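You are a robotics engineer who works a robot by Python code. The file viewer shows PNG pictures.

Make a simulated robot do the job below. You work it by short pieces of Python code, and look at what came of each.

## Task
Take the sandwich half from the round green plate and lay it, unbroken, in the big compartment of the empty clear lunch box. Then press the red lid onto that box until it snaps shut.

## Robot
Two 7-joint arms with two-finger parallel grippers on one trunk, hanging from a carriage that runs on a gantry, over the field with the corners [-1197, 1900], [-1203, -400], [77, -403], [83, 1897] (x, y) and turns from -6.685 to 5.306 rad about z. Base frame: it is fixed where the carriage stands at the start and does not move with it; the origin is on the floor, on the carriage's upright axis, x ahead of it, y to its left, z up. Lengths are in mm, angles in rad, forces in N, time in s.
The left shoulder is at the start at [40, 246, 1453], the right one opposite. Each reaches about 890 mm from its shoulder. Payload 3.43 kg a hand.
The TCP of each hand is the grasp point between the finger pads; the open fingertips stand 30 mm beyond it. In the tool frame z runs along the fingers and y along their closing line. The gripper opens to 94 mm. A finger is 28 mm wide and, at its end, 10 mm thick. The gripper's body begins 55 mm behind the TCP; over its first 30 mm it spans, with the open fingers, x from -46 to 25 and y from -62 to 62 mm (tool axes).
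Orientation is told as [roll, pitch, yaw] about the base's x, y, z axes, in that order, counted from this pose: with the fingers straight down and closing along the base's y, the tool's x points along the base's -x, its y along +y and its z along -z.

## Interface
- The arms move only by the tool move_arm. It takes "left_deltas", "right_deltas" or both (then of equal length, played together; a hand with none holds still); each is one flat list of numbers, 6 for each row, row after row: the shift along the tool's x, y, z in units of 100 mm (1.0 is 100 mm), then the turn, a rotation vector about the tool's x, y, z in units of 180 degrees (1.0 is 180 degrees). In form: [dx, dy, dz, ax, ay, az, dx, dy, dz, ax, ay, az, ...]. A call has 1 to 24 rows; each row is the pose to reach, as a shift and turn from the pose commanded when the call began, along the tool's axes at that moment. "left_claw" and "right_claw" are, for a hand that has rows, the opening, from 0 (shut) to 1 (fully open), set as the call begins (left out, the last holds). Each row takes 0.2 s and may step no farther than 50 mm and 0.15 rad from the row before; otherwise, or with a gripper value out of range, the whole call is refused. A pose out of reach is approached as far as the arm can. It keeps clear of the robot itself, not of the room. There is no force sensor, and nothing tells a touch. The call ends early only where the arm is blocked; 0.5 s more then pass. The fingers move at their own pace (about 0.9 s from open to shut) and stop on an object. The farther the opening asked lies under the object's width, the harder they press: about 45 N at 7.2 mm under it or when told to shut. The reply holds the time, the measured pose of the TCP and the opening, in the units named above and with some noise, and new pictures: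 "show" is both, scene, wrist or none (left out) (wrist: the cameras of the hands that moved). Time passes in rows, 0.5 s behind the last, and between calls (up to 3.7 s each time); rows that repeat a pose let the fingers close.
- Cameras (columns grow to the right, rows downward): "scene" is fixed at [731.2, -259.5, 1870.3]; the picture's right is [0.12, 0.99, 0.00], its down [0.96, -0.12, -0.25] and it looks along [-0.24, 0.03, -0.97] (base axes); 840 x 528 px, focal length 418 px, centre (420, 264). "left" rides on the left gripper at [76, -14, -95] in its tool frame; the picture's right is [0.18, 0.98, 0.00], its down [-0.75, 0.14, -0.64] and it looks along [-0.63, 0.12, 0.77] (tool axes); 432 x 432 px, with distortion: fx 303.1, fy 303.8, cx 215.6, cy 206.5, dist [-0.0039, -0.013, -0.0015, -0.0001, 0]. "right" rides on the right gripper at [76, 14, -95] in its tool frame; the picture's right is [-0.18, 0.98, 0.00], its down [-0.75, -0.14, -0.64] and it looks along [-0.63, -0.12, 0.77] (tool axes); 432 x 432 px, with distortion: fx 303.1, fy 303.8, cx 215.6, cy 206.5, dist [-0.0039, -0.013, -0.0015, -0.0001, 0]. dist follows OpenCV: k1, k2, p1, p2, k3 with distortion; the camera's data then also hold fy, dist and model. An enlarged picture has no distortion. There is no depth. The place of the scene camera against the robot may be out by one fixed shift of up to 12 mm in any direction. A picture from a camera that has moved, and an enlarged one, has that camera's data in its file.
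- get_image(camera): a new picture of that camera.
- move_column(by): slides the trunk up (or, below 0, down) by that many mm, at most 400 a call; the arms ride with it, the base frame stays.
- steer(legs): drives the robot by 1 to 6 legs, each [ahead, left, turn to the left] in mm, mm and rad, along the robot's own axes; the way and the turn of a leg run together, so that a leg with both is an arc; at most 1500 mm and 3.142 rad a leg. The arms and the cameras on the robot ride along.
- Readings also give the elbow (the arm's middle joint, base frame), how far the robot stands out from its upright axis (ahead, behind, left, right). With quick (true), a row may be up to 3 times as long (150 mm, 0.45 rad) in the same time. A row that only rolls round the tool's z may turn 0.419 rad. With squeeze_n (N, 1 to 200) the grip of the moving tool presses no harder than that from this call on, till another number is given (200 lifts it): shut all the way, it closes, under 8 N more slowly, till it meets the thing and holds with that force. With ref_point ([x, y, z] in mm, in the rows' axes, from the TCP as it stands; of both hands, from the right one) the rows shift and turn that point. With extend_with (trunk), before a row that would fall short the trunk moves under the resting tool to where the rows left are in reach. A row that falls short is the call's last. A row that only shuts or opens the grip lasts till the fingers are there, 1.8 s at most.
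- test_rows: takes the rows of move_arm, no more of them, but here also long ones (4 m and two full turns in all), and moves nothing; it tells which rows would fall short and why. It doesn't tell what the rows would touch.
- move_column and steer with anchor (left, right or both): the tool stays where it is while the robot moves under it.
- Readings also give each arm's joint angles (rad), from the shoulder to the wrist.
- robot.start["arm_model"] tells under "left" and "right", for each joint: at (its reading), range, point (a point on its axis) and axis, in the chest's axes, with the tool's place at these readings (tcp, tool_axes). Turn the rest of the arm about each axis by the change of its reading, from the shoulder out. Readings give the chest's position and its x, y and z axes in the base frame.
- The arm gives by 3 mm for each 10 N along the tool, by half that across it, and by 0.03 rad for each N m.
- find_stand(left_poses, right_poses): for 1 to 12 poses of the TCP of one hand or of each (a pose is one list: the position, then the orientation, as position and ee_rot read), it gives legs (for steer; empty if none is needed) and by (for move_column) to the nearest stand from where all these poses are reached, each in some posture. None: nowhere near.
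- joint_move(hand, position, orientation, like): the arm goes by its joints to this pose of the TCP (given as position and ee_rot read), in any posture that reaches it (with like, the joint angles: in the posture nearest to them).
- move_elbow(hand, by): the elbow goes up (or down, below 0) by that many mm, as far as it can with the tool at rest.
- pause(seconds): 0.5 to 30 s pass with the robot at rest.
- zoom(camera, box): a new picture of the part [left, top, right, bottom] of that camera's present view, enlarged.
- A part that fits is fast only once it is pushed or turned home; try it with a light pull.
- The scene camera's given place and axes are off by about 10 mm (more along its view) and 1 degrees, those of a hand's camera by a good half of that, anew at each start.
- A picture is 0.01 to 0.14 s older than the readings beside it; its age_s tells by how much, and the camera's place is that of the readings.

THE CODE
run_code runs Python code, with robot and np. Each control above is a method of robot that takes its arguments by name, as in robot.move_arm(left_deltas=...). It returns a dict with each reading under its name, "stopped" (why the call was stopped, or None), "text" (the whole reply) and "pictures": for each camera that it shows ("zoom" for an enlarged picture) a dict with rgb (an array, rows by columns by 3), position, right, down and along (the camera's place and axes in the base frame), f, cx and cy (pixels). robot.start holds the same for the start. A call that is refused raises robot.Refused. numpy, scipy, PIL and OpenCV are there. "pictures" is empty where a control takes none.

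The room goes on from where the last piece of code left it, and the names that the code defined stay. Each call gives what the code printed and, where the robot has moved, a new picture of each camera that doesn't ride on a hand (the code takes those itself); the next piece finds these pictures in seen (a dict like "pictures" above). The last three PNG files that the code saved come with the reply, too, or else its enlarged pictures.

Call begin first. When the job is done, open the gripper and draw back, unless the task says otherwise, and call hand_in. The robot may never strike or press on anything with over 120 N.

Request:
begin()

```text
The code runs in /workdir/runs/start0.
time_s: 0.0
left_position: [637.2, 72.2, 1188.4]
left_ee_rot: [0.001, 0.001, 0.0]
left_opening: 93.8
left_joint angles: [0.852, -0.234, -0.124, 1.114, -0.143, -1.991, 0.389]
left_elbow: [306.3, 161.8, 1260.7]
right_position: [464.2, -412.2, 1251.1]
right_ee_rot: [0.0, 0.0, -0.001]
right_opening: 94.1
right_joint angles: [-0.62, 2.32, 0.353, 1.84, -1.012, 0.459, 2.34]
right_elbow: [205.4, -484.8, 1629.1]
trunk travel left (down, up): [-686.0, 95.0]
robot x, y, heading: [-2.0, 1.4, 0.004]
stands out: [688.0, 94.0, 315.0, 570.0]
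chest position: [-0.9, 0.6, 1451.9]
chest axes: [[1.0, 0.0, 0.0], [0.0, 1.0, 0.0], [0.0, 0.0, 1.0]]
at 0 s; pictures: scene
```

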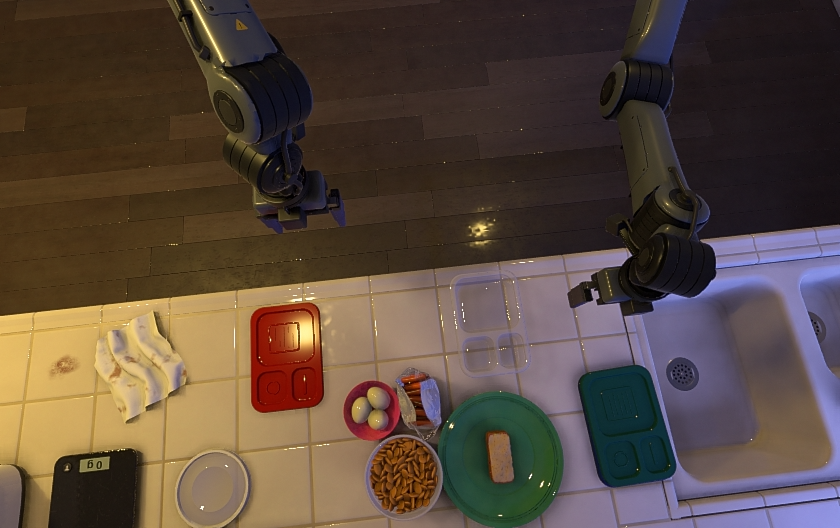

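```python
from PIL import Image
import cv2
print(robot.start.keys())
print(robot.start['arm_model'])
def save(p,name):
    Image.fromarray(p['rgb']).save(name)
r=robot.zoom(camera='scene',box=[400,250,620,528]); save(r['pictures']['zoom'],'z1.png')
print({k:v for k,v in r['pictures']['zoom'].items() if k!='rgb'}, r['pictures']['zoom']['rgb'].shape)
r=robot.zoom(camera='scene',box=[220,280,360,430]); save(r['pictures']['zoom'],'z2.png')
a=robot.get_image(camera='left')['pictures']['left'];b=robot.get_image(camera='right')['pictures']['right']
print({k:v for k,v in a.items() if k!='rgb'})
Image.fromarray(np.hstack([a['rgb'],b['rgb']])).save('w.png')
```

```text
dict_keys(['stopped', 'text', 'time_s', 'left_position', 'left_ee_rot', 'left_opening', 'left_joint angles', 'left_elbow', 'right_position', 'right_ee_rot', 'right_opening', 'right_joint angles', 'right_elbow', 'trunk travel left (down, up)', 'robot x, y, heading', 'stands out', 'chest position', 'chest axes', 'pictures', 'arm_model'])
{'left': {'at': [0.85224, -0.23457, -0.12444, 1.11404, -0.14312, -1.99212, 0.38938], 'range': [[-1.15192, 2.96706], [-0.40143, 2.56563], [-2.56563, 2.56563], [0.03491, 2.51327], [-1.46608, 1.46608], [-2.00713, 2.00713], [-3.00197, 3.00197]], 'point': [[40.0, 173.2, 0.0], [40.0, 246.2, 0.0], [114.4, 222.5, -65.1], [307.8, 163.6, -192.9], [571.4, 99.1, -106.8], [637.4, 72.0, -74.8], [637.4, 72.0, -129.8]], 'axis': [[0.0, -1.0, 0.0], [0.6583, 0.0, 0.7528], [-0.7322, 0.2325, 0.6402], [-0.2554, -0.9651, 0.0584], [-0.3786, 0.1554, 0.9124], [-0.3796, -0.9251, 0.0], [-0.0003, 0.0001, 1.0]], 'slides': [False, False, False, False, False, False, False], 'tcp': [637.5, 72.0, -264.8], 'tool_axes': [[-1.0, 0.0, -0.0003], [0.0, 1.0, -0.0001], [0.0003, -0.0001, -1.0]]}, 'right': {'at': [-0.62012, 2.31954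, 0.35343, 1.84028, -1.01299, 0.45989, 2.34101], 'range': [[-1.15192, 2.96706], [-0.40143, 2.56563], [-2.56563, 2.56563], [0.03491, 2.51327], [-1.46608, 1.46608], [-2.00713, 2.00713], [-3.00197, 3.00197]], 'point': [[40.0, -173.2, 0.0], [40.0, -246.2, 0.0], [80.2, -320.6, 56.3], [202.5, -487.0, 177.1], [440.7, -387.6, 56.8], [464.9, -412.5, -13.3], [464.9, -412.5, -68.3]], 'axis': [[0.0, -1.0, 0.0], [-0.8138, 0.0, 0.5811], [0.3956, -0.7325, 0.554], [0.1178, 0.6387, 0.7604], [0.6238, -0.6434, 0.4437], [0.7179, 0.6962, 0.0002], [0.0001, 0.0002, -1.0]], 'slides': [False, False, False, False, False, False, False], 'tcp': [464.9, -412.5, -203.3], 'tool_axes': [[-1.0, 0.0002, -0.0001], [0.0002, 1.0, 0.0002], [0.0001, 0.0002, -1.0]]}}
{'position': array([ 731.2, -259.5, 1870.3]), 'right': array([0.1202, 0.9927, 0.    ]), 'down': array([ 0.9622, -0.1165, -0.246 ]), 'along': array([-0.2442,  0.0296, -0.9693]), 'f': 794.3, 'cx': 249.1, 'cy': 26.6, 'age_s': 0.095} (528, 840, 3)
{'position': array([ 561.2,   56.4, 1282.8]), 'right': array([-1.855e-01,  9.826e-01, -1.000e-04]), 'down': array([0.7534, 0.1423, 0.642 ]), 'along': array([ 0.6308,  0.119 , -0.7668]), 'f': 303.1, 'cx': 215.6, 'cy': 206.5, 'fy': 303.8, 'dist': array([-0.0039, -0.013 , -0.0015, -0.0001,  0.    ]), 'model': 'radial', 'age_s': 0.09}
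at 0 s; pictures: z1.png, z2.png, w.png
```

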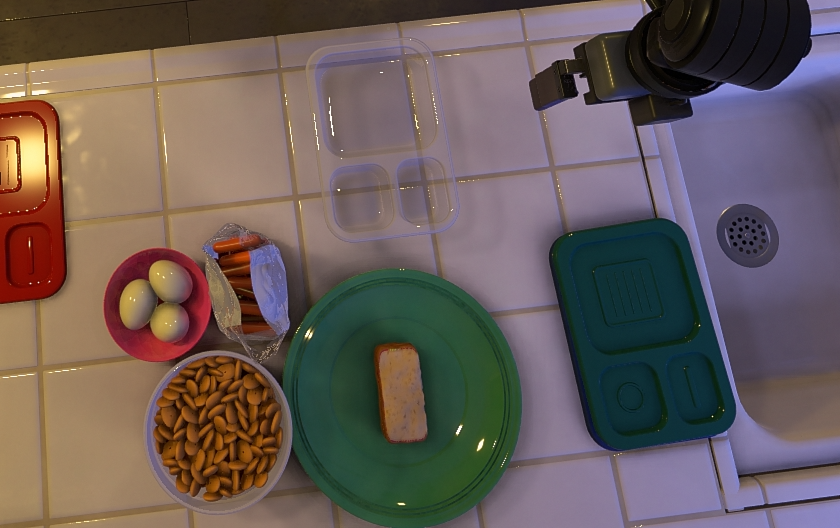

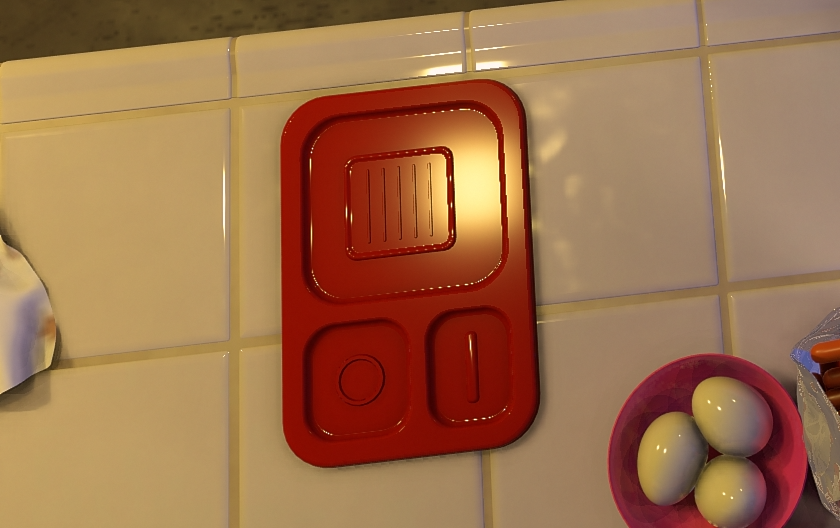

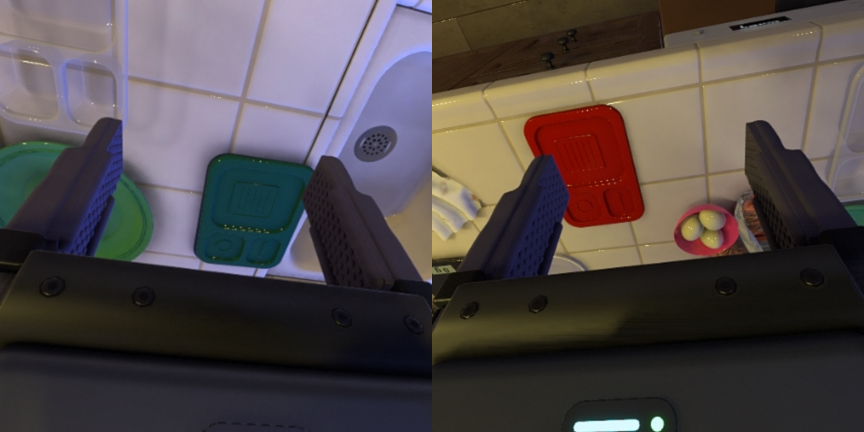

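```python
from scipy.spatial.transform import Rotation as Rot
R0=np.array([[-1,0,0],[0,1,0],[0,0,-1.]])
def Rof(rpy): return Rot.from_euler('xyz',rpy).as_matrix()@R0
def rpyof(R): return Rot.from_matrix(R@R0.T).as_euler('xyz')
def ray(p,uv):
    u,v=uv
    if 'dist' in p and p.get('dist') is not None:
        K=np.array([[p['f'],0,p['cx']],[0,p.get('fy',p['f']),p['cy']],[0,0,1]])
        x,y=cv2.undistortPoints(np.array([[[u,v]]],float),K,np.array(p['dist'],float))[0,0]
    else:
        x=(u-p['cx'])/p['f'];y=(v-p['cy'])/p['f']
    d=np.array(p['along'])+x*np.array(p['right'])+y*np.array(p['down'])
    return np.array(p['position'],float),d/np.linalg.norm(d)
def onz(p,uv,z):
    o,d=ray(p,uv); return o+d*(z-o[2])/d[2]
def tri(obs):
    A=np.zeros((3,3));b=np.zeros(3);rs=[]
    for p,uv in obs:
        o,d=ray(p,uv);M=np.eye(3)-np.outer(d,d);A+=M;b+=M@o;rs.append((o,M))
    X=np.linalg.solve(A,b)
    return X,[round(float(np.linalg.norm(M@(X-o))),1) for o,M in rs]
def proj(p,X):
    X=np.atleast_2d(np.array(X,float))-np.array(p['position'])
    x=X@np.array(p['right']);y=X@np.array(p['down']);z=X@np.array(p['along'])
    x=x/z;y=y/z
    if 'dist' in p and p.get('dist') is not None:
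        k1,k2,p1,p2,k3=p['dist'];r2=x*x+y*y;f=1+k1*r2+k2*r2*r2+k3*r2**3
        x,y=x*f+2*p1*x*y+p2*(r2+2*x*x), y*f+p1*(r2+2*y*y)+2*p2*x*y
    return np.stack([p['cx']+p['f']*x,p['cy']+p.get('fy',p['f'])*y],-1)
np.set_printoptions(precision=3,suppress=True)
sc=robot.get_image(camera='scene')['pictures']['scene']
print('drain',tri([(sc,(682,373)),(a,(373,144))]))
print('green circle',tri([(sc,(620,459)),(a,(224,247))]))
print('tile',tri([(sc,(581,338)),(a,(243,100))]))
print('red circle',tri([(sc,(273,389)),(b,(585-432,211))]))
for n,uv in dict(lid1=(251,308),lid2=(320,302),lid3=(324,405),lid4=(252,413),box1=(450,275),box2=(516,270),box3=(532,371),box4=(462,378),s1=(487,433),s2=(509,432),s3=(514,481),s4=(492,483)).items():
    print(n,onz(sc,uv,910))
```

```text
drain (array([827.481, 475.726, 651.557]), [2.3, 2.3])
green circle (array([966.258, 146.038, 901.088]), [3.0, 3.0])
tile (array([703.633, 121.351, 881.359]), [1.2, 1.2])
red circle (array([ 732.241, -583.863,  915.587]), [0.1, 0.1])
lid1 [ 546.375 -629.867  910.   ]
lid2 [ 551.554 -470.956  910.   ]
lid3 [ 779.224 -476.301  910.   ]
lid4 [ 776.932 -632.643  910.   ]
box1 [ 524.265 -163.302  910.   ]
box2 [531.009  -6.987 910.   ]
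box3 [762.996 -12.362 910.   ]
box4 [ 759.151 -169.119  910.   ]
s1 [ 878.469 -132.298  910.   ]
s2 [882.166 -85.027 910.   ]
s3 [978.154 -91.171 910.   ]
s4 [ 976.383 -137.507  910.   ]
at 0 s; pictures: none, as the robot has not moved
```

```python
def zoom(cam,box,name=None):
    p=robot.zoom(camera=cam,box=[float(x) for x in box])['pictures']['zoom']
    if name: save(p,name)
    return p
def img(cam,name=None):
    p=robot.get_image(camera=cam)['pictures'][cam]
    if name: save(p,name)
    return p
z1=zoom('right',[80,90,230,240],'z1.png');print(z1['rgb'].shape)
z2=zoom('scene',[570,350,690,500],'z2.png')
z3=zoom('scene',[460,415,540,495],'z3.png')
```

```text
(432, 432, 3)
at 0 s; pictures: z1.png, z2.png, z3.png
```

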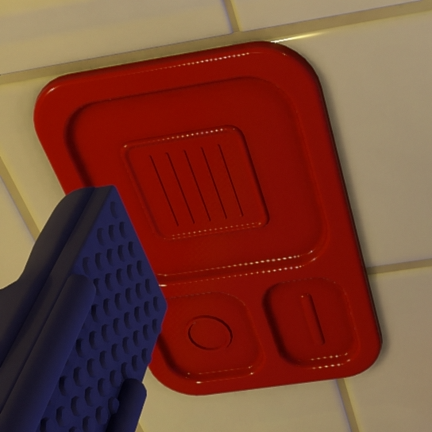

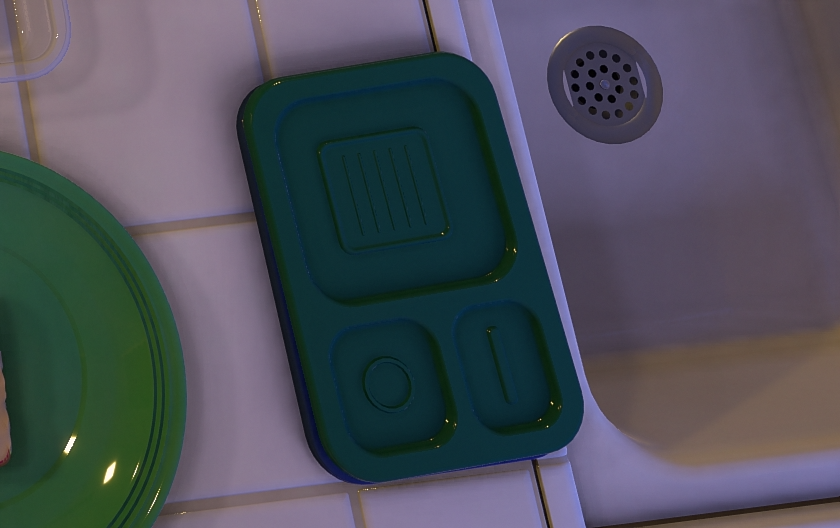

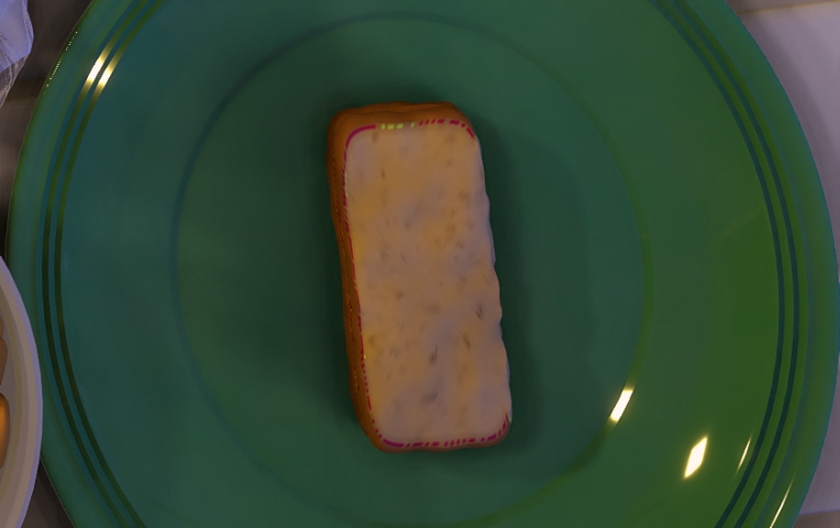

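```python
LP=[[930,-112,915,0,0,0],[930,-112,1080,0,0,0],[600,-88,920,0,0,0],[600,-88,1080,0,0,0]]
r=robot.find_stand(left_poses=LP);print(r['text'])
r=robot.find_stand(right_poses=LP);print(r['text'])
r=robot.find_stand(left_poses=LP,right_poses=[[660,-550,920,0,0,0],[660,-550,1080,0,0,0]]);print(r['text'])
print(r.keys())
```

```text
legs: [[74.7, -149.3, 0.0], [0.0, 0.0, -1.047]]
by: -200.0
legs: [[75.1, 0.7, 0.0], [0.0, 0.0, 1.047]]
by: -200.0
legs: None
by: None
dict_keys(['stopped', 'text', 'legs', 'by', 'pictures'])
at 0 s; pictures: scene
```

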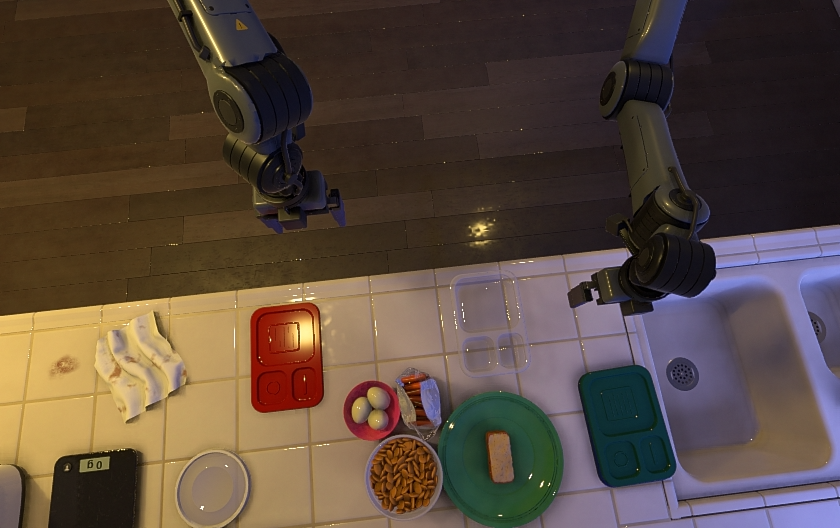

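```python
S={}  # last readings
CMD={}
def upd(r):
    for k,v in r.items():
        if k not in('pictures','text'): S[k]=v
    return r
upd(robot.start)
def meas(h): return np.array(S[h+'_position'],float),Rof(S[h+'_ee_rot'])
def sync(h=None):
    for k in ([h] if h else ['left','right']): CMD[k]=meas(k)
sync()
def status():
    for h in('left','right'):
        print(h,S[h+'_position'],S[h+'_ee_rot'],'open',S[h+'_opening'],'q',S[h+'_joint angles'],'elb',S[h+'_elbow'])
    print('base',S['robot x, y, heading'],'chest',S['chest position'],'t',S['time_s'])
def path(h,wps,step=35,astep=0.12):
    p,R=CMD[h];out=[]
    for w in wps:
        p1=np.array(w[0],float);R1=R if (len(w)<2 or w[1] is None) else (w[1] if np.shape(w[1])==(3,3) else Rof(w[1]))
        rv=Rot.from_matrix(R1@R.T).as_rotvec()
        n=max(1,int(np.ceil(max(np.linalg.norm(p1-p)/step,np.linalg.norm(rv)/astep))))
        for i in range(1,n+1): out.append((p+(p1-p)*i/n,Rot.from_rotvec(rv*i/n).as_matrix()@R))
        p,R=p1,R1
    return out
def rows(h,ps):
    p0,Rr=CMD[h];d=[]
    for p,R in ps:
        d+=list(Rr.T@(p-p0)/100)+list(Rot.from_matrix(Rr.T@R).as_rotvec()/np.pi)
    return [float(x) for x in d]
def play(P,claw=None,verbose=True,**kw):
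    n=max(len(v) for v in P.values())
    P={h:v+[v[-1]]*(n-len(v)) for h,v in P.items()}
    for i in range(0,n,24):
        a={h+'_deltas':rows(h,v[i:i+24]) for h,v in P.items()}
        if claw and i==0:
            for h,c in claw.items(): a[h+'_claw']=float(c)
        r=upd(robot.move_arm(**a,**kw))
        if r['stopped'] or 'short' in r['text']:
            print('STOP',r['stopped'],r['text']);sync();return r
        for h,v in P.items(): CMD[h]=v[min(i+23,n-1)]
    if verbose:
        for h in P:
            p,R=meas(h);print(h,'at',p,'rpy',S[h+'_ee_rot'],'err',p-CMD[h][0],'rot',Rot.from_matrix(R@CMD[h][1].T).as_rotvec(),'open',S[h+'_opening'])
    return r
def go(h,p,R=None,claw=None,step=35,astep=0.12,**kw):
    return play({h:path(h,[(p,R)],step,astep)},claw=None if claw is None else {h:claw},**kw)
def test(h,wps):
    ps=path(h,wps,1e4,1.5)
    r=robot.test_rows(**{h+'_deltas':rows(h,ps)});print(r['text'].split('pictures')[0]);return r
AM=robot.start['arm_model']
def fk(h,q,allp=False):
    m=AM[h];R=np.eye(3);t=np.zeros(3);pts=[]
    for i in range(7):
        pt=np.array(m['point'][i]);pts.append(R@pt+t)
        Ri=Rot.from_rotvec(np.array(m['axis'][i])/np.linalg.norm(m['axis'][i])*(q[i]-m['at'][i])).as_matrix()
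        t=R@(pt-Ri@pt)+t;R=R@Ri
    o=(R@np.array(m['tcp'])+t,R@np.array(m['tool_axes']).T)
    return o+(pts,) if allp else o
from scipy.optimize import least_squares
def ik(h,p,R,chest,head,q0=None,n=12,seed=0):
    Rc=Rot.from_euler('z',head).as_matrix();pl=Rc.T@(np.array(p)-chest);Rl=Rc.T@R
    rg=np.array(AM[h]['range']);mid=rg.mean(1);half=(rg[:,1]-rg[:,0])/2
    def f(q):
        a,b=fk(h,q);return np.r_[(a-pl),300*Rot.from_matrix(b@Rl.T).as_rotvec(),3*((q-mid)/half)**3]
    rs=np.random.RandomState(seed);sol=[]
    for i in range(n):
        x0=np.clip(q0,rg[:,0]+1e-3,rg[:,1]-1e-3) if (q0 is not None and i==0) else mid+half*rs.uniform(-.8,.8,7)
        s=least_squares(f,x0,bounds=(rg[:,0],rg[:,1]),max_nfev=60)
        e=np.linalg.norm(s.fun[:6])
        if e<3 and not any(np.abs(s.x-o[1]).max()<.2 for o in sol):
            sol.append((float(np.min(half-np.abs(s.x-mid))),s.x,Rc@fk(h,s.x,True)[2][3]+chest))
    return sorted(sol,key=lambda s:-s[0])
print(fk('right',S['right_joint angles']))
test('right',[([600,-550,1100],[0,0,0]),([600,-550,1020],[0,0,0])])
test('right',[([500,-550,1100],[0,-0.8,0]),([500,-550,960],[0,-0.8,0])])
for ch in (1452,1350,1250):
  print(ch,ik('right',[600,-550,1020],Rof([0,0,0]),np.array([0,0,ch]),0,n=6))
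```

```text
(array([ 465.243, -412.617, -203.248]), array([[-1.   , -0.001,  0.001],
       [-0.001,  1.   , -0.   ],
       [-0.001, -0.   , -1.   ]]))
right hand would fall short: row 1, 2 (row 1: joint 1, 2 at its end (1 is at the shoulder); short by 45.0 mm and 0.0 rad; another posture of the arm reaches the last pose; with extend_with the robot looks for a place from which the rows are in reach)
right hand would fall short: row 2 (row 2: joint 1 at its end (1 is at the shoulder); short by 80.0 mm and 0.0 rad; another posture of the arm reaches the last pose; with extend_with the robot looks for a place from which the rows are in reach)
1452 []
1350 []
1250 []
at 0 s; pictures: scene
```

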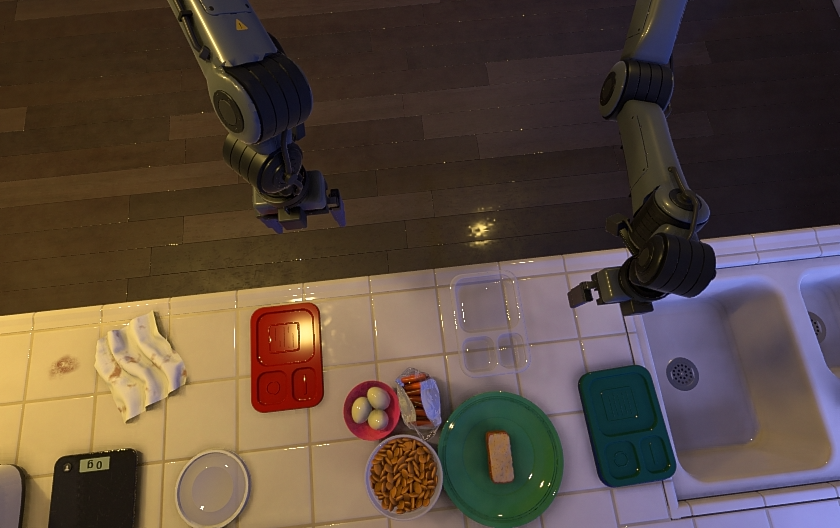

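```python
import time
def fk(h,q,allp=False):
    m=AM[h];R=np.eye(3);t=np.zeros(3);pts=[]
    for i in range(7):
        pt=np.array(m['point'][i]);pts.append(R@pt+t)
        Ri=cv2.Rodrigues(np.array(m['axis'][i])/np.linalg.norm(m['axis'][i])*(q[i]-m['at'][i]))[0]
        t=R@(pt-Ri@pt)+t;R=R@Ri
    o=(R@np.array(m['tcp'])+t,R@np.array(m['tool_axes']).T)
    return o+(pts,) if allp else o
def ik(h,p,R,chest,head,q0=None,n=12,seed=0,dbg=False):
    Rc=Rot.from_euler('z',head).as_matrix();pl=Rc.T@(np.array(p)-chest);Rl=Rc.T@R
    rg=np.array(AM[h]['range']);mid=rg.mean(1);half=(rg[:,1]-rg[:,0])/2
    def f(q):
        a,b=fk(h,q);return np.r_[(a-pl),300*Rot.from_matrix(b@Rl.T).as_rotvec(),3*((q-mid)/half)**3]
    rs=np.random.RandomState(seed);sol=[]
    for i in range(n):
        x0=np.clip(q0,rg[:,0]+1e-3,rg[:,1]-1e-3) if (q0 is not None and i==0) else mid+half*rs.uniform(-.8,.8,7)
        s=least_squares(f,x0,bounds=(rg[:,0],rg[:,1]),max_nfev=100)
        e=np.linalg.norm(s.fun[:6])
        if dbg: print(e,s.x,s.nfev)
        if e<3 and not any(np.abs(s.x-o[1]).max()<.2 for o in sol):
            sol.append((round(float(np.min(half-np.abs(s.x-mid))),2),s.x,Rc@fk(h,s.x,True)[2][3]+chest))
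    return sorted(sol,key=lambda s:-s[0])
t=time.time()
print(ik('right',[600,-550,1020],Rof([0,0,0]),np.array([0,0,1350]),0,n=12,dbg=True));print(time.time()-t)
for h in ('left','right'):
    print(fk(h,np.zeros(7),True))
```

```text
120.56290043906918 [-1.152  2.566 -0.447  0.906  0.807  0.986 -3.002] 33
109.78249830541736 [ 1.345  0.635 -2.566  0.035  1.466  1.961 -2.304] 19
819.2963796899367 [-1.152 -0.401 -2.566  2.513 -0.436  2.007  2.33 ] 40
34.99967381580809 [1.897 0.312 2.566 1.088 0.565 0.681 3.002] 14
109.7824988729259 [ 1.345  0.635 -2.566  0.035  1.466  1.961 -2.304] 20
120.56290054955214 [-1.152  2.566 -0.447  0.906  0.807  0.986 -3.002] 28
0.04583778857797296 [ 0.877  0.4    0.497  0.81  -0.719 -1.797  0.095] 45
120.56290034564769 [-1.152  2.566 -0.447  0.906  0.807  0.986 -3.002] 30
0.045852372992307225 [ 0.877  0.4    0.497  0.81  -0.719 -1.797  0.095] 41
120.56290054333398 [-1.152  2.566 -0.447  0.906  0.807  0.986 -3.002] 24
331.5389535140957 [ 2.967  2.06   2.566  2.252  1.466 -1.706 -0.539] 57
0.13714884023407067 [ 1.611  0.592 -2.374  0.507 -1.156  0.683  1.621] 47
[(0.21, array([ 0.877,  0.4  ,  0.497,  0.81 , -0.719, -1.797,  0.095]), array([ 292.982, -391.8  , 1175.197])), (0.19, array([ 1.611,  0.592, -2.374,  0.507, -1.156,  0.683,  1.621]), array([ 333.805, -417.427, 1339.345]))]
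2.0909512042999268
(array([  40.122,  246.134, -889.956]), array([[-1.,  0.,  0.],
       [ 0.,  1., -0.],
       [-0., -0., -1.]]), [array([ 40. , 173.2,   0. ]), array([ 40. , 246.2,   0. ]), array([  39.973,  246.127, -101.661]), array([  71.327,  246.12 , -338.774]), array([  40.073,  246.145, -621.761]), array([  40.073,  246.125, -699.956]), array([  40.058,  246.123, -754.956])])
(array([  39.973, -246.364, -890.063]), array([[-1., -0., -0.],
       [-0.,  1., -0.],
       [ 0., -0., -1.]]), [array([  40. , -173.2,    0. ]), array([  40. , -246.2,    0. ]), array([  40.001, -246.231, -101.593]), array([  71.261, -246.219, -338.788]), array([  40.011, -246.303, -621.834]), array([  40.   , -246.333, -700.063]), array([  39.993, -246.326, -755.063])])
at 0 s; pictures: none, as the robot has not moved
```

```python
r=upd(robot.steer(legs=[[70,-150,0]]));print(r['stopped']);sync();status()
A1=img('left');B1=img('right')
Image.fromarray(np.hstack([A1['rgb'],B1['rgb']])).save('w.png')
ch=np.array(S['chest position'])
print(ik('right',[560,-560,1150],Rof([0,-0.2,0]),ch,0,q0=np.array([ 0.877,  0.4  ,  0.497,  0.81 , -0.719, -1.797,  0.095]),n=10))
```

```text
None
left [708.5, -82.2, 1187.8] [0.001, 0.001, 0.0] open 93.8 q [0.853, -0.234, -0.126, 1.114, -0.143, -1.993, 0.389] elb [381.2, 11.3, 1263.5]
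right [536.8, -566.7, 1250.4] [0.0, 0.0, -0.001] open 94.1 q [-0.62, 2.32, 0.353, 1.84, -1.012, 0.461, 2.34] elb [275.0, -638.4, 1630.5]
base [73.7, -151.5, 0.0] chest [71.1, -153.0, 1453.8] t 1.3
[(0.24, array([ 1.703,  1.185, -1.872,  1.808, -1.222, -0.108,  2.178]), array([ 266.128, -701.841, 1465.101])), (0.0, array([ 2.194, -0.034,  2.566,  1.887,  0.541,  0.155,  3.002]), array([ 401.821, -404.78 , 1630.452]))]
at 1 s; pictures: scene, w.png
```

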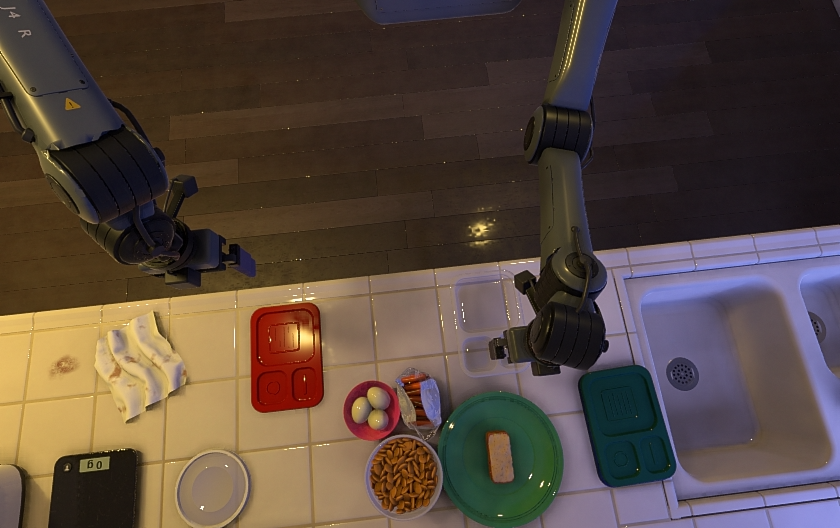

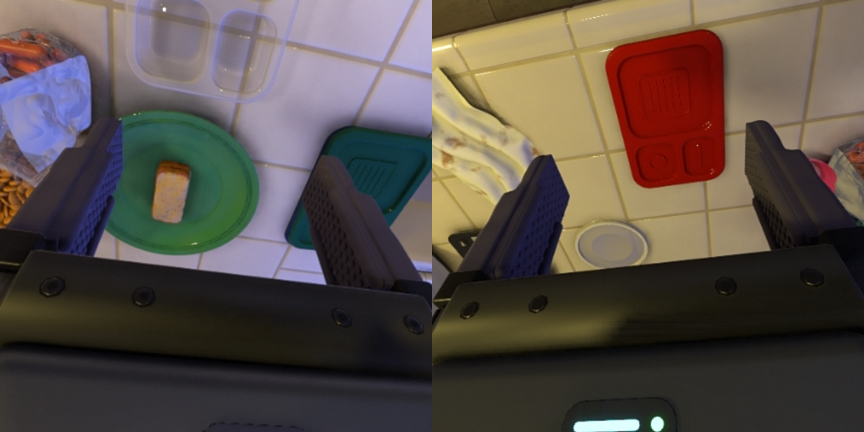

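```python
LA=zoom('left',[110,110,270,270],'z1.png')
RA=zoom('right',[150,20,330,200])
r=upd(robot.move_column(by=-120));print(r['stopped']);sync();status()
A2=img('left');B2=img('right')
RB=zoom('right',[120,0,370,250])
Image.fromarray(np.hstack([A2['rgb'],B2['rgb']])).save('w.png')
Image.fromarray(np.hstack([RA['rgb'],RB['rgb']])).save('z2.png')
```

```text
None
left [709.2, -79.5, 1069.2] [0.001, 0.001, 0.0] open 93.8 q [0.853, -0.234, -0.129, 1.114, -0.131, -1.991, 0.38] elb [377.1, 13.4, 1141.6]
right [535.6, -565.5, 1130.9] [0.0, 0.0, -0.001] open 94.1 q [-0.618, 2.321, 0.351, 1.841, -1.012, 0.461, 2.34] elb [272.5, -638.9, 1511.3]
base [73.6, -151.4, 0.0] chest [70.4, -152.6, 1333.8] t 3.3
at 3 s; pictures: scene, z1.png, w.png, z2.png
```

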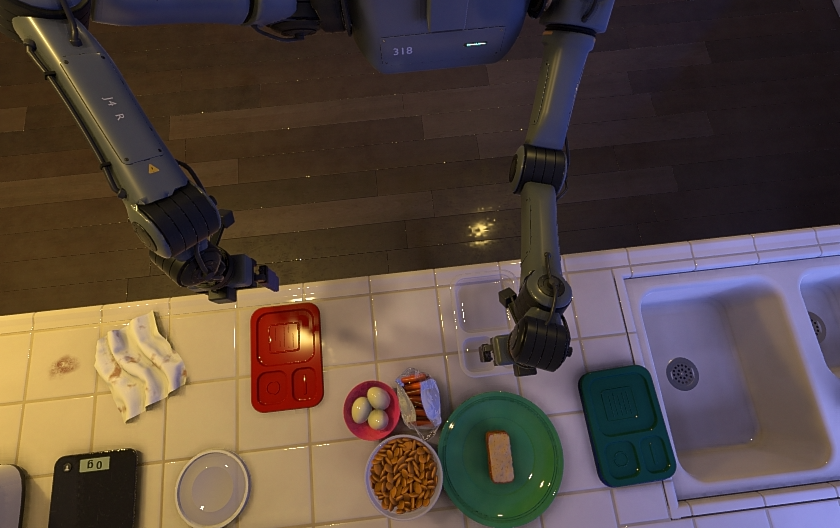

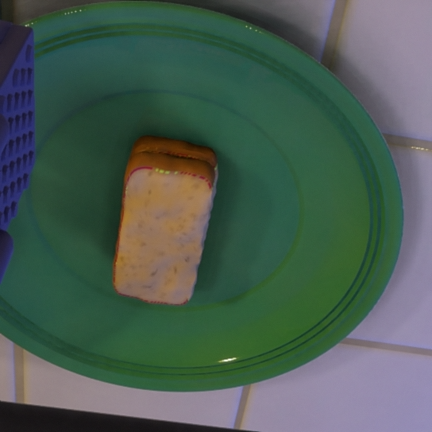

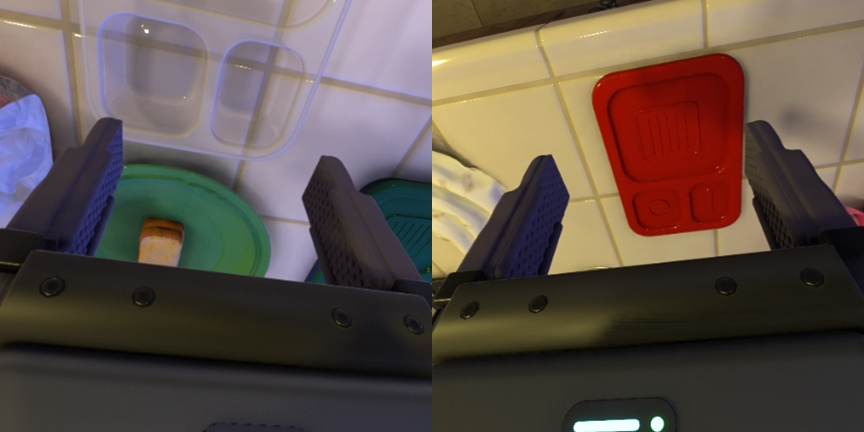

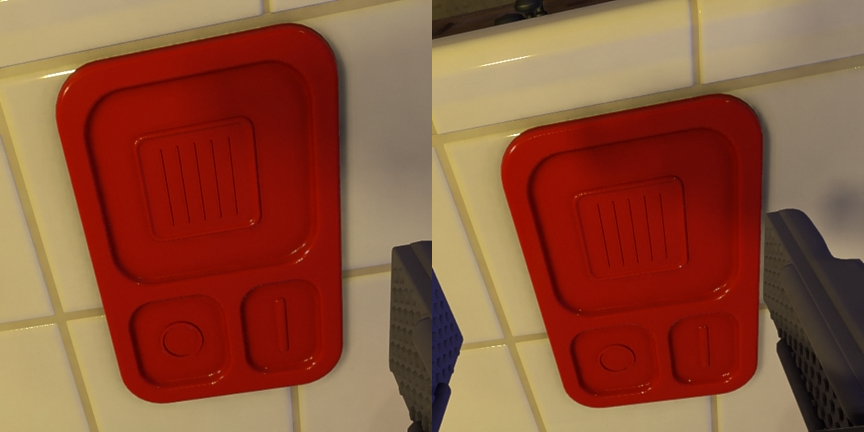

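```python
ch=np.array(S['chest position'])
for p,R in [([480,-560,1120],[0,-0.6,0]),([480,-560,980],[0,-0.7,0]),([680,-560,920],[0,0,0]),([680,-560,920],[0,0,np.pi/2]),([680,-560,920],[0,0,-np.pi/2])]:
    print(p,R)
    for s in ik('right',p,Rof(R),ch,0,q0=np.array([ 0.3,  0.4  ,  0.3,  1.5 , -0.3, -1.5,  0.095]),n=8): print('   ',s)
```

```text
[480, -560, 1120] [0, -0.6, 0]
    (0.15, array([-0.562,  1.403,  0.708,  2.362, -1.284, -0.37 ,  2.17 ]), array([ 111.052, -736.232, 1290.265]))
    (0.13, array([ 0.373,  1.825, -0.483,  2.382, -0.87 , -0.297,  2.238]), array([ 110.184, -730.328, 1410.239]))
    (0.13, array([ 2.395, -0.095,  2.283,  2.38 ,  0.907, -0.302,  2.614]), array([ 356.029, -390.318, 1569.067]))
[480, -560, 980] [0, -0.7, 0]
    (0.3, array([-0.498,  0.862,  0.364,  2.214, -0.892, -0.711,  1.398]), array([  34.674, -663.144, 1133.442]))
    (0.27, array([ 0.296,  1.644, -0.956,  2.239, -0.252, -0.585,  1.755]), array([ 127.818, -738.548, 1338.401]))
    (0.1, array([ 1.942,  0.111,  2.464,  2.206,  1.016, -0.751,  2.463]), array([ 430.986, -455.841, 1432.426]))
    (0.04, array([ 0.198, -0.359,  0.642,  2.195,  1.155, -1.615, -1.876]), array([ 198.754, -297.341, 1021.301]))
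[680, -560, 920] [0, 0, 0]
    (0.29, array([ 0.688,  0.184,  0.365,  0.984, -0.685, -1.72 ,  0.284]), array([ 343.104, -471.646, 1096.529]))
[680, -560, 920] [0, 0, 1.5707963267948966]
    (0.38, array([ 1.527, -0.002,  2.188,  0.832,  1.06 ,  0.366,  2.202]), array([ 448.145, -423.6  , 1301.092]))
    (0.31, array([ 1.457,  0.564, -1.986,  0.772, -1.158,  0.263,  0.284]), array([ 408.59 , -555.791, 1287.002]))
    (0.29, array([ 0.696,  0.188,  0.371,  0.969, -0.736, -1.718, -1.242]), array([ 344.76 , -473.327, 1098.691]))
[680, -560, 920] [0, 0, -1.5707963267948966]
    (0.3, array([ 1.55 ,  0.545, -2.246,  0.86 , -1.005,  0.411, -2.699]), array([ 412.338, -553.486, 1308.126]))
    (0.28, array([ 0.676,  0.173,  0.076,  1.007,  0.6  , -1.724,  0.809]), array([ 343.341, -459.37 , 1093.333]))
at 3 s; pictures: none, as the robot has not moved
```

```python
r=upd(robot.joint_move(hand='right',position=[480,-560,1060],orientation=[0,-0.7,0],like=[0.296,1.644,-0.956,2.239,-0.252,-0.585,1.755]));print(r['stopped']);sync('right');status()
B3=img('right');RC=zoom('right',[130,0,330,200])
go('right',[470,-560,990],[0,-0.7,0])
B4=img('right')
Image.fromarray(np.hstack([B3['rgb'],B4['rgb']])).save('w.png')
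status()
```

```text
stopped (left hand): the arm was blocked (arm near the robot's body); the commanded pose is now the measured one
left [708.9, -79.1, 1069.1] [0.001, 0.001, 0.0] open 93.8 q [0.853, -0.234, -0.129, 1.117, -0.131, -1.995, 0.38] elb [377.7, 10.1, 1137.9]
right [480.7, -608.6, 1069.3] [-0.043, -0.571, 0.01] open 94.1 q [0.194, 1.906, -0.579, 2.26, -0.606, -0.3, 2.073] elb [115.7, -721.8, 1432.1]
base [73.6, -151.4, 0.0] chest [71.0, -151.3, 1332.7] t 5.7
right at [ 469.6 -561.1  987.1] rpy [-0.011, -0.699, 0.003] err [-0.4 -1.1 -2.9] rot [-0.008  0.001 -0.004] open 94.1
left [709.2, -79.4, 1068.8] [0.001, 0.001, 0.0] open 93.8 q [0.853, -0.234, -0.129, 1.117, -0.131, -1.995, 0.38] elb [377.7, 10.1, 1137.9]
right [469.6, -561.1, 987.1] [-0.011, -0.699, 0.003] open 94.1 q [0.096, 1.716, -0.791, 2.281, -0.206, -0.583, 1.785] elb [128.7, -736.6, 1359.1]
base [73.6, -151.4, 0.0] chest [71.2, -151.5, 1332.7] t 6.9
at 7 s; pictures: scene, w.png
```

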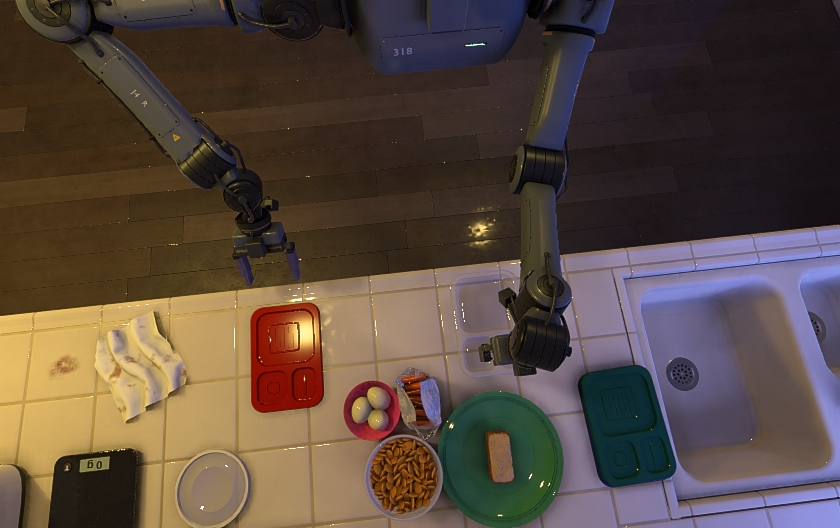

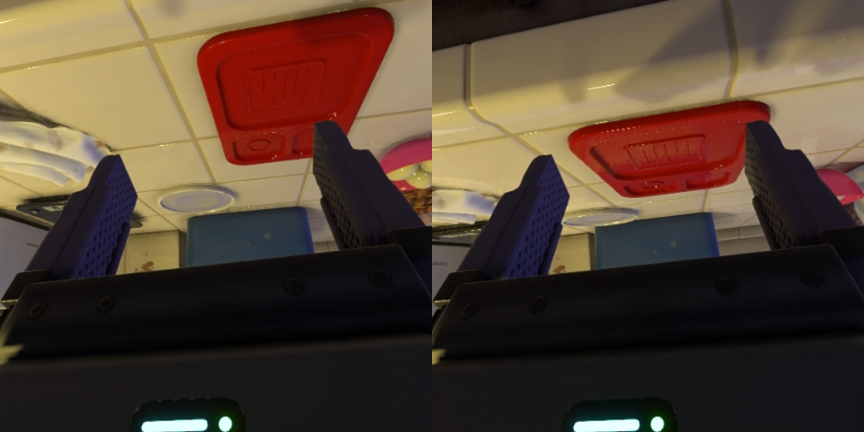

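```python
RD=zoom('right',[125,60,245,180]);RE=zoom('right',[230,60,350,180])
im=np.hstack([RD['rgb'],RE['rgb']])
def gam(im,g=0.7): return (255*(im/255.)**g).astype(np.uint8)
Image.fromarray(gam(im)).resize((1296,648),Image.BICUBIC).save('z1.png')
Image.fromarray(gam(RC['rgb'])).resize((864,864),Image.BICUBIC).save('z2.png')
print(RD['position'])
```

```text
[ 349.8 -547.5 1009.3]
at 7 s; pictures: z1.png, z2.png
```

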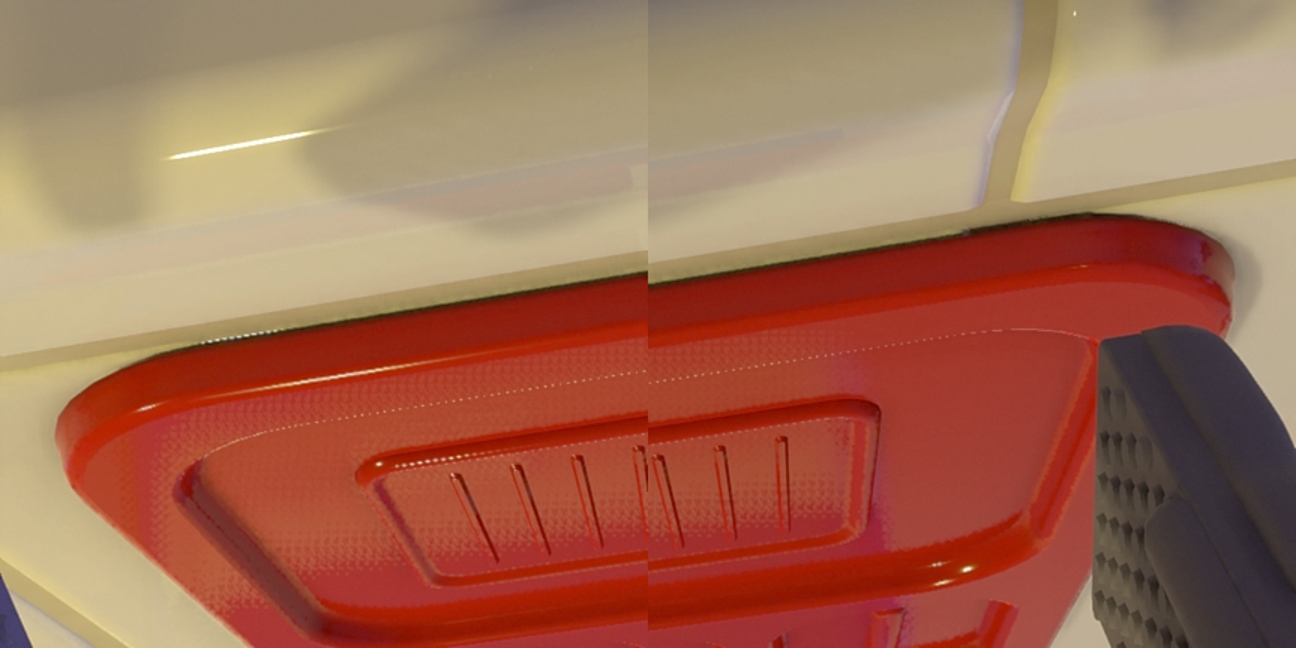

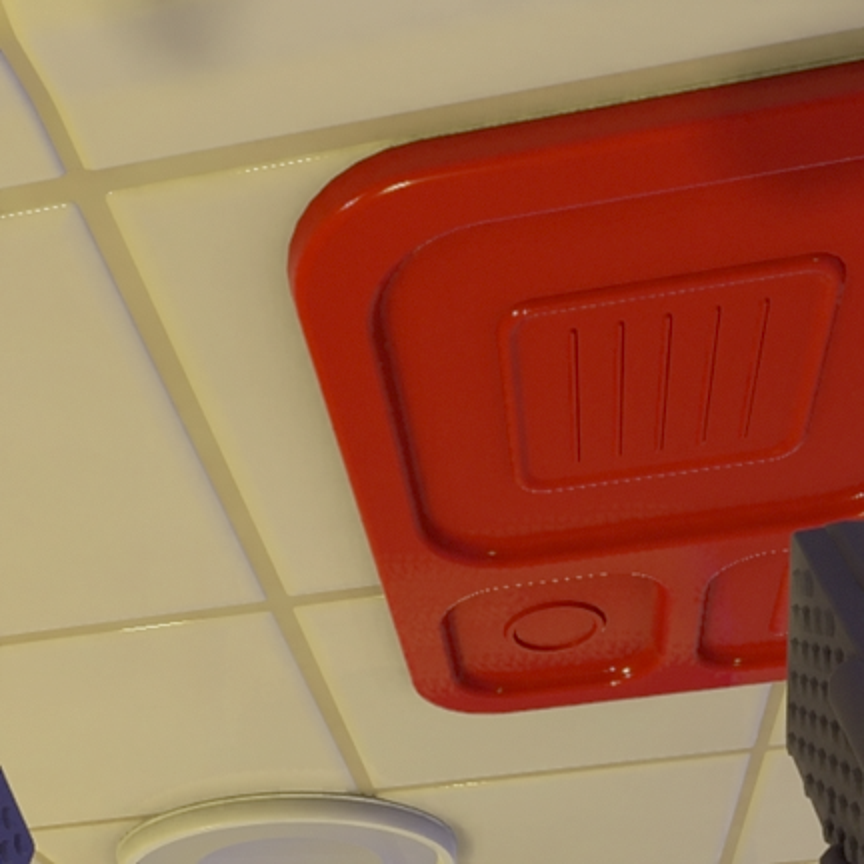

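```python
def rect(p,x0,x1,y0,y1,z,res=1.0):
    xs=np.arange(x0,x1,res);ys=np.arange(y0,y1,res)
    X,Y=np.meshgrid(xs,ys,indexing='ij')
    P=np.stack([X.ravel(),Y.ravel(),np.full(X.size,z)],1)
    uv=proj(p,P);dep=(P-p['position'])@p['along'];uv[dep<1]=-10
    uv=uv.reshape(X.shape+(2,)).astype(np.float32)
    return cv2.remap(p['rgb'],uv[...,0],uv[...,1],cv2.INTER_CUBIC)
def grid(im,x0,y0,res,st=50,col=(0,255,255)):
    im=im.copy();H,W=im.shape[:2]
    for x in np.arange(np.ceil(x0/st)*st,x0+H*res,st):
        r_=int(round((x-x0)/res));cv2.line(im,(0,r_),(8,r_),col,1);cv2.putText(im,str(int(x)),(9,r_+4),0,.35,col,1)
        for y in np.arange(np.ceil(y0/st)*st,y0+W*res,st):
            cv2.circle(im,(int(round((y-y0)/res)),r_),1,col,-1)
    for y in np.arange(np.ceil(y0/st)*st,y0+W*res,st):
        c=int(round((y-y0)/res));cv2.line(im,(c,0),(c,8),col,1);cv2.putText(im,str(int(y)),(c-14,18),0,.35,col,1)
    return im
print('tile',tri([(B1,(585-432+12,78)),(B2,(555-432,79))]))
print('circle',tri([(RA,(182,338)),(RB,(617-432,357)),(RC,(555/2,626/2))]))
print('tileA',tri([(RA,(58,318)),(RB,(511-432,340)),(RC,(280/2,603/2))]))
print('tileB',tri([(RB,(437-432,137)),(RC,(87/2,185/2))]))
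Image.fromarray(grid(gam(rect(sc,450,1080,-850,330,895)),450,-850,1)).save('z1.png')
ims=[grid(gam(rect(p,480,900,-780,-380,895)),480,-780,1) for p in (b,B1,B2,B3)]
Image.fromarray(np.vstack([np.hstack(ims[:2]),np.hstack(ims[2:])])).save('z2.png')
```

```text
tile (array([ 515.469, -607.345, 1074.503]), [17.9, 17.9])
circle (array([ 718.612, -584.399,  918.29 ]), [1.2, 2.9, 1.9])
tileA (array([ 690.425, -662.582,  913.925]), [2.4, 3.4, 1.1])
tileB (array([ 535.503, -658.613,  919.408]), [2.0, 2.0])
at 7 s; pictures: z1.png, z2.png
```

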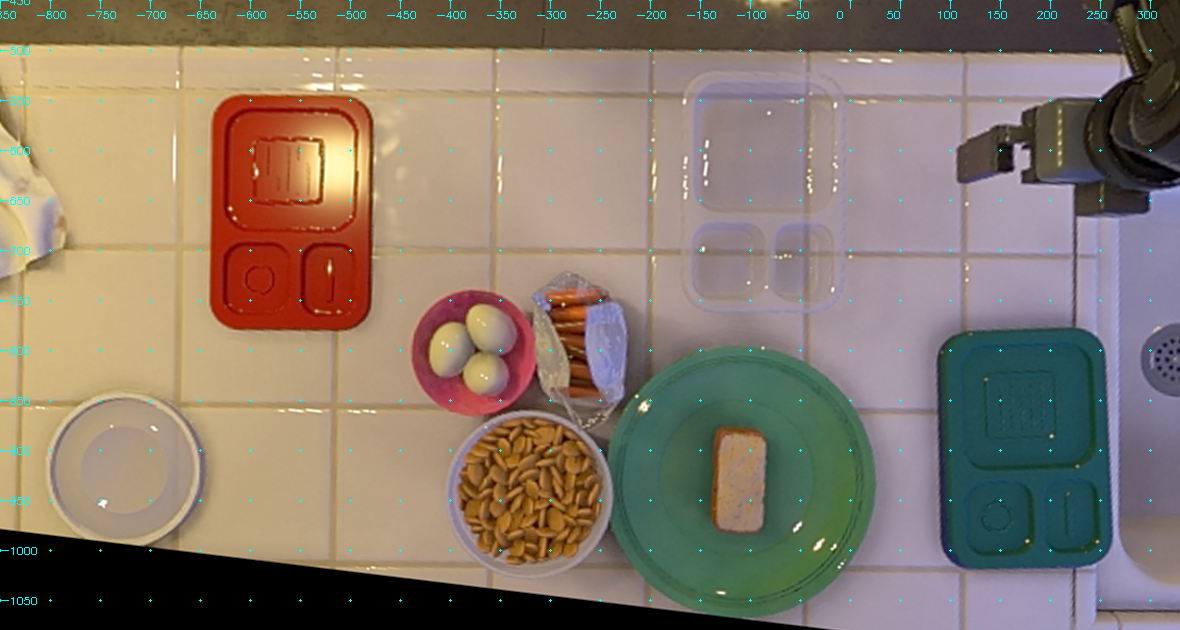

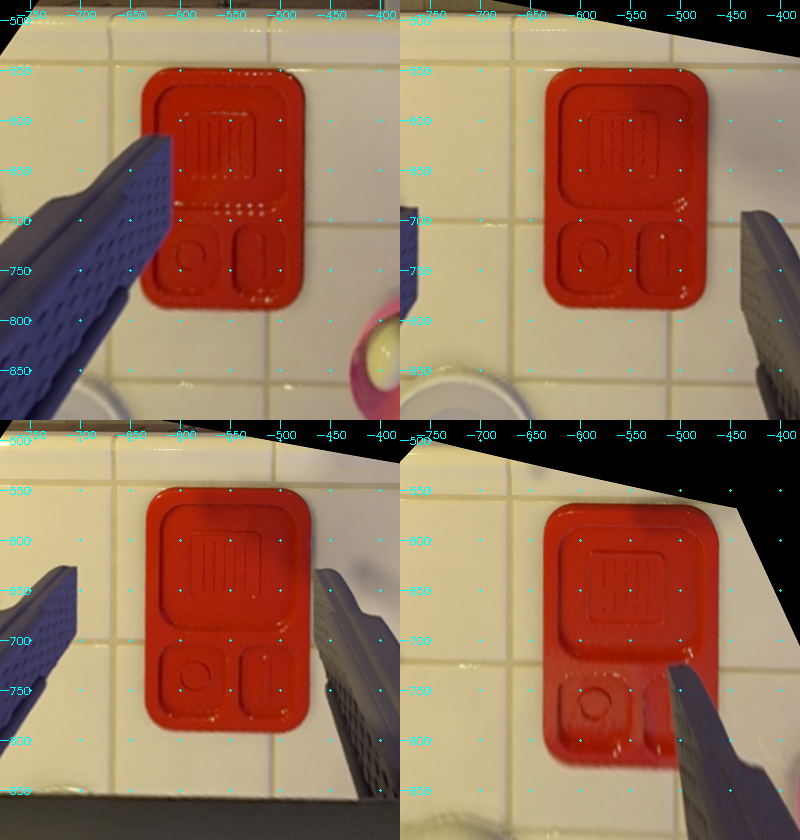

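```python
q=np.array(S['left_joint angles'])
for head,by,cz in [(-0.8,-150,1300),(-0.8,-300,1300),(-1.0,-200,1300)]:
    print(head,by,cz)
    for p,R in [([915,-112,930],[0,0,0]),([915,-112,1060],[0,0,0]),([600,-90,1060],[0,0,0]),([600,-90,950],[0,0,0]),([915,-112,930],[0,-0.2,0])]:
        print(' ',p,R)
        for s in ik('left',p,Rof(R),np.array([73,by,cz]),head,q0=q,n=5): print('      ',s)
```

```text
-0.8 -150 1300
  [915, -112, 930] [0, 0, 0]
       (0.43, array([ 0.885,  0.597,  0.437,  0.556, -0.782, -1.578,  0.859]), array([ 581.574,  -31.166, 1149.335]))
  [915, -112, 1060] [0, 0, 0]
       (0.04, array([ 0.886,  0.522,  0.381,  0.973,  0.01 , -1.964,  0.155]), array([ 574.004,  -55.81 , 1140.451]))
       (0.0, array([-1.056,  2.566, -0.285,  0.974, -0.025,  1.023, -2.998]), array([ 594.818,  -58.39 , 1411.465]))
       (0.0, array([-1.151,  2.454,  0.194,  0.802, -0.834,  0.952,  2.636]), array([ 606.134,  -43.355, 1380.166]))
  [600, -90, 1060] [0, 0, 0]
       (0.0, array([-0.268,  2.512, -0.285,  2.316, -0.515,  0.297, -3.002]), array([ 495.403,   65.076, 1551.082]))
  [600, -90, 950] [0, 0, 0]
       (0.0, array([-0.675,  2.447, -0.218,  2.21 , -0.362,  0.053, -3.002]), array([ 564.798,   15.808, 1480.753]))
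       (0.0, array([ 0.647,  1.457, -0.877,  2.138, -1.427, -0.197,  3.002]), array([ 554.379,  186.866, 1262.145]))
  [915, -112, 930] [0, -0.2, 0]
       (0.47, array([ 0.662,  0.515,  0.504,  0.933, -0.77 , -1.538,  0.873]), array([ 544.776,  -24.012, 1090.196]))
       (0.28, array([ 1.362,  0.943, -1.595,  0.718, -1.184, -0.046,  2.156]), array([ 613.76 ,   13.762, 1252.726]))
-0.8 -300 1300
  [915, -112, 930] [0, 0, 0]
       (0.4, array([ 0.821,  0.636,  0.469,  0.608,  0.848, -1.612, -0.817]), array([ 577.888, -161.273, 1140.355]))
  [915, -112, 1060] [0, 0, 0]
       (0.17, array([-0.983,  2.238,  0.007,  0.874, -0.815,  0.919,  2.431]), array([ 602.026, -109.478, 1390.257]))
       (0.08, array([-1.075,  2.445, -0.761,  0.911,  0.713,  0.94 , -2.656]), array([ 603.553, -157.109, 1397.109]))
       (0.02, array([ 0.748,  0.68 ,  0.594,  1.023,  0.003, -1.987, -0.073]), array([ 572.87 , -136.203, 1132.508]))
  [600, -90, 1060] [0, 0, 0]
       (0.21, array([ 0.582,  2.187, -0.929,  2.304, -1.052,  0.215,  2.725]), array([ 429.931,  103.513, 1456.715]))
       (0.0, array([2.643, 0.277, 2.103, 2.332, 0.309, 0.307, 3.002]), array([ 478.37 , -193.769, 1572.127]))
  [600, -90, 950] [0, 0, 0]
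       (0.32, array([ 0.568,  1.957, -1.183,  2.195, -0.917, -0.046,  2.667]), array([ 479.631,  100.798, 1391.352]))
       (0.0, array([2.425, 0.567, 2.308, 2.224, 0.216, 0.055, 3.002]), array([ 558.097, -156.962, 1492.367]))
  [915, -112, 930] [0, -0.2, 0]
       (0.44, array([ 0.598,  0.518,  0.623,  1.001,  0.726, -1.572, -0.714]), array([ 535.774, -159.67 , 1078.581]))
       (0.33, array([ 1.279,  1.231, -1.548,  0.827, -1.135,  0.018,  1.988]), array([ 594.316,  -39.896, 1259.752]))
-1.0 -200 1300
  [915, -112, 930] [0, 0, 0]
       (0.22, array([ 0.492,  0.627,  0.696,  0.992,  0.46 , -1.785, -0.347]), array([ 561.134, -106.564, 1079.889]))
       (0.0, array([-1.152,  2.244, -0.448,  1.05 ,  0.154,  0.77 , -3.002]), array([ 637.012, -116.773, 1355.788]))
       (0.0, array([-1.152,  2.056,  0.05 ,  0.969, -0.571,  0.724,  2.703]), array([ 638.877,  -72.292, 1336.239]))
  [915, -112, 1060] [0, 0, 0]
       (0.43, array([-0.726,  2.084, -0.073,  1.019, -0.97 ,  0.754,  2.445]), array([ 622.633,  -51.932, 1402.141]))
       (0.14, array([-0.924,  2.43 , -0.88 ,  1.127,  0.596,  0.864, -2.691]), array([ 613.703, -142.903, 1429.122]))
  [600, -90, 1060] [0, 0, 0]
       (0.05, array([ 0.682,  2.228, -1.003,  2.41 , -1.069,  0.184,  2.953]), array([ 484.911,  140.689, 1454.855]))
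  [600, -90, 950] [0, 0, 0]
       (0.12, array([ 0.691,  1.992, -1.316,  2.292, -0.925, -0.107,  2.882]), array([ 537.625,  127.352, 1390.304]))
       (0.0, array([ 2.967,  0.906,  2.247,  2.311, -0.354, -0.031,  3.002]), array([ 566.99 ,    7.495, 1483.636]))
  [915, -112, 930] [0, -0.2, 0]
       (0.35, array([ 0.395,  0.523,  0.759,  1.208,  0.531, -1.662, -0.407]), array([ 529.891, -108.467, 1047.706]))
       (0.33, array([ 1.06 ,  1.426, -1.343,  1.037, -1.132, -0.037,  2.189]), array([ 619.381,   16.948, 1267.439]))
       (0.21, array([-0.939,  1.885,  0.139,  1.169, -0.725,  0.301,  2.571]), array([ 629.121,  -16.608, 1339.211]))
       (0.01, array([-1.069,  2.311, -0.554,  1.248,  0.163,  0.451, -2.99 ]), array([ 631.018, -129.697, 1380.692]))
at 7 s; pictures: none, as the robot has not moved
```

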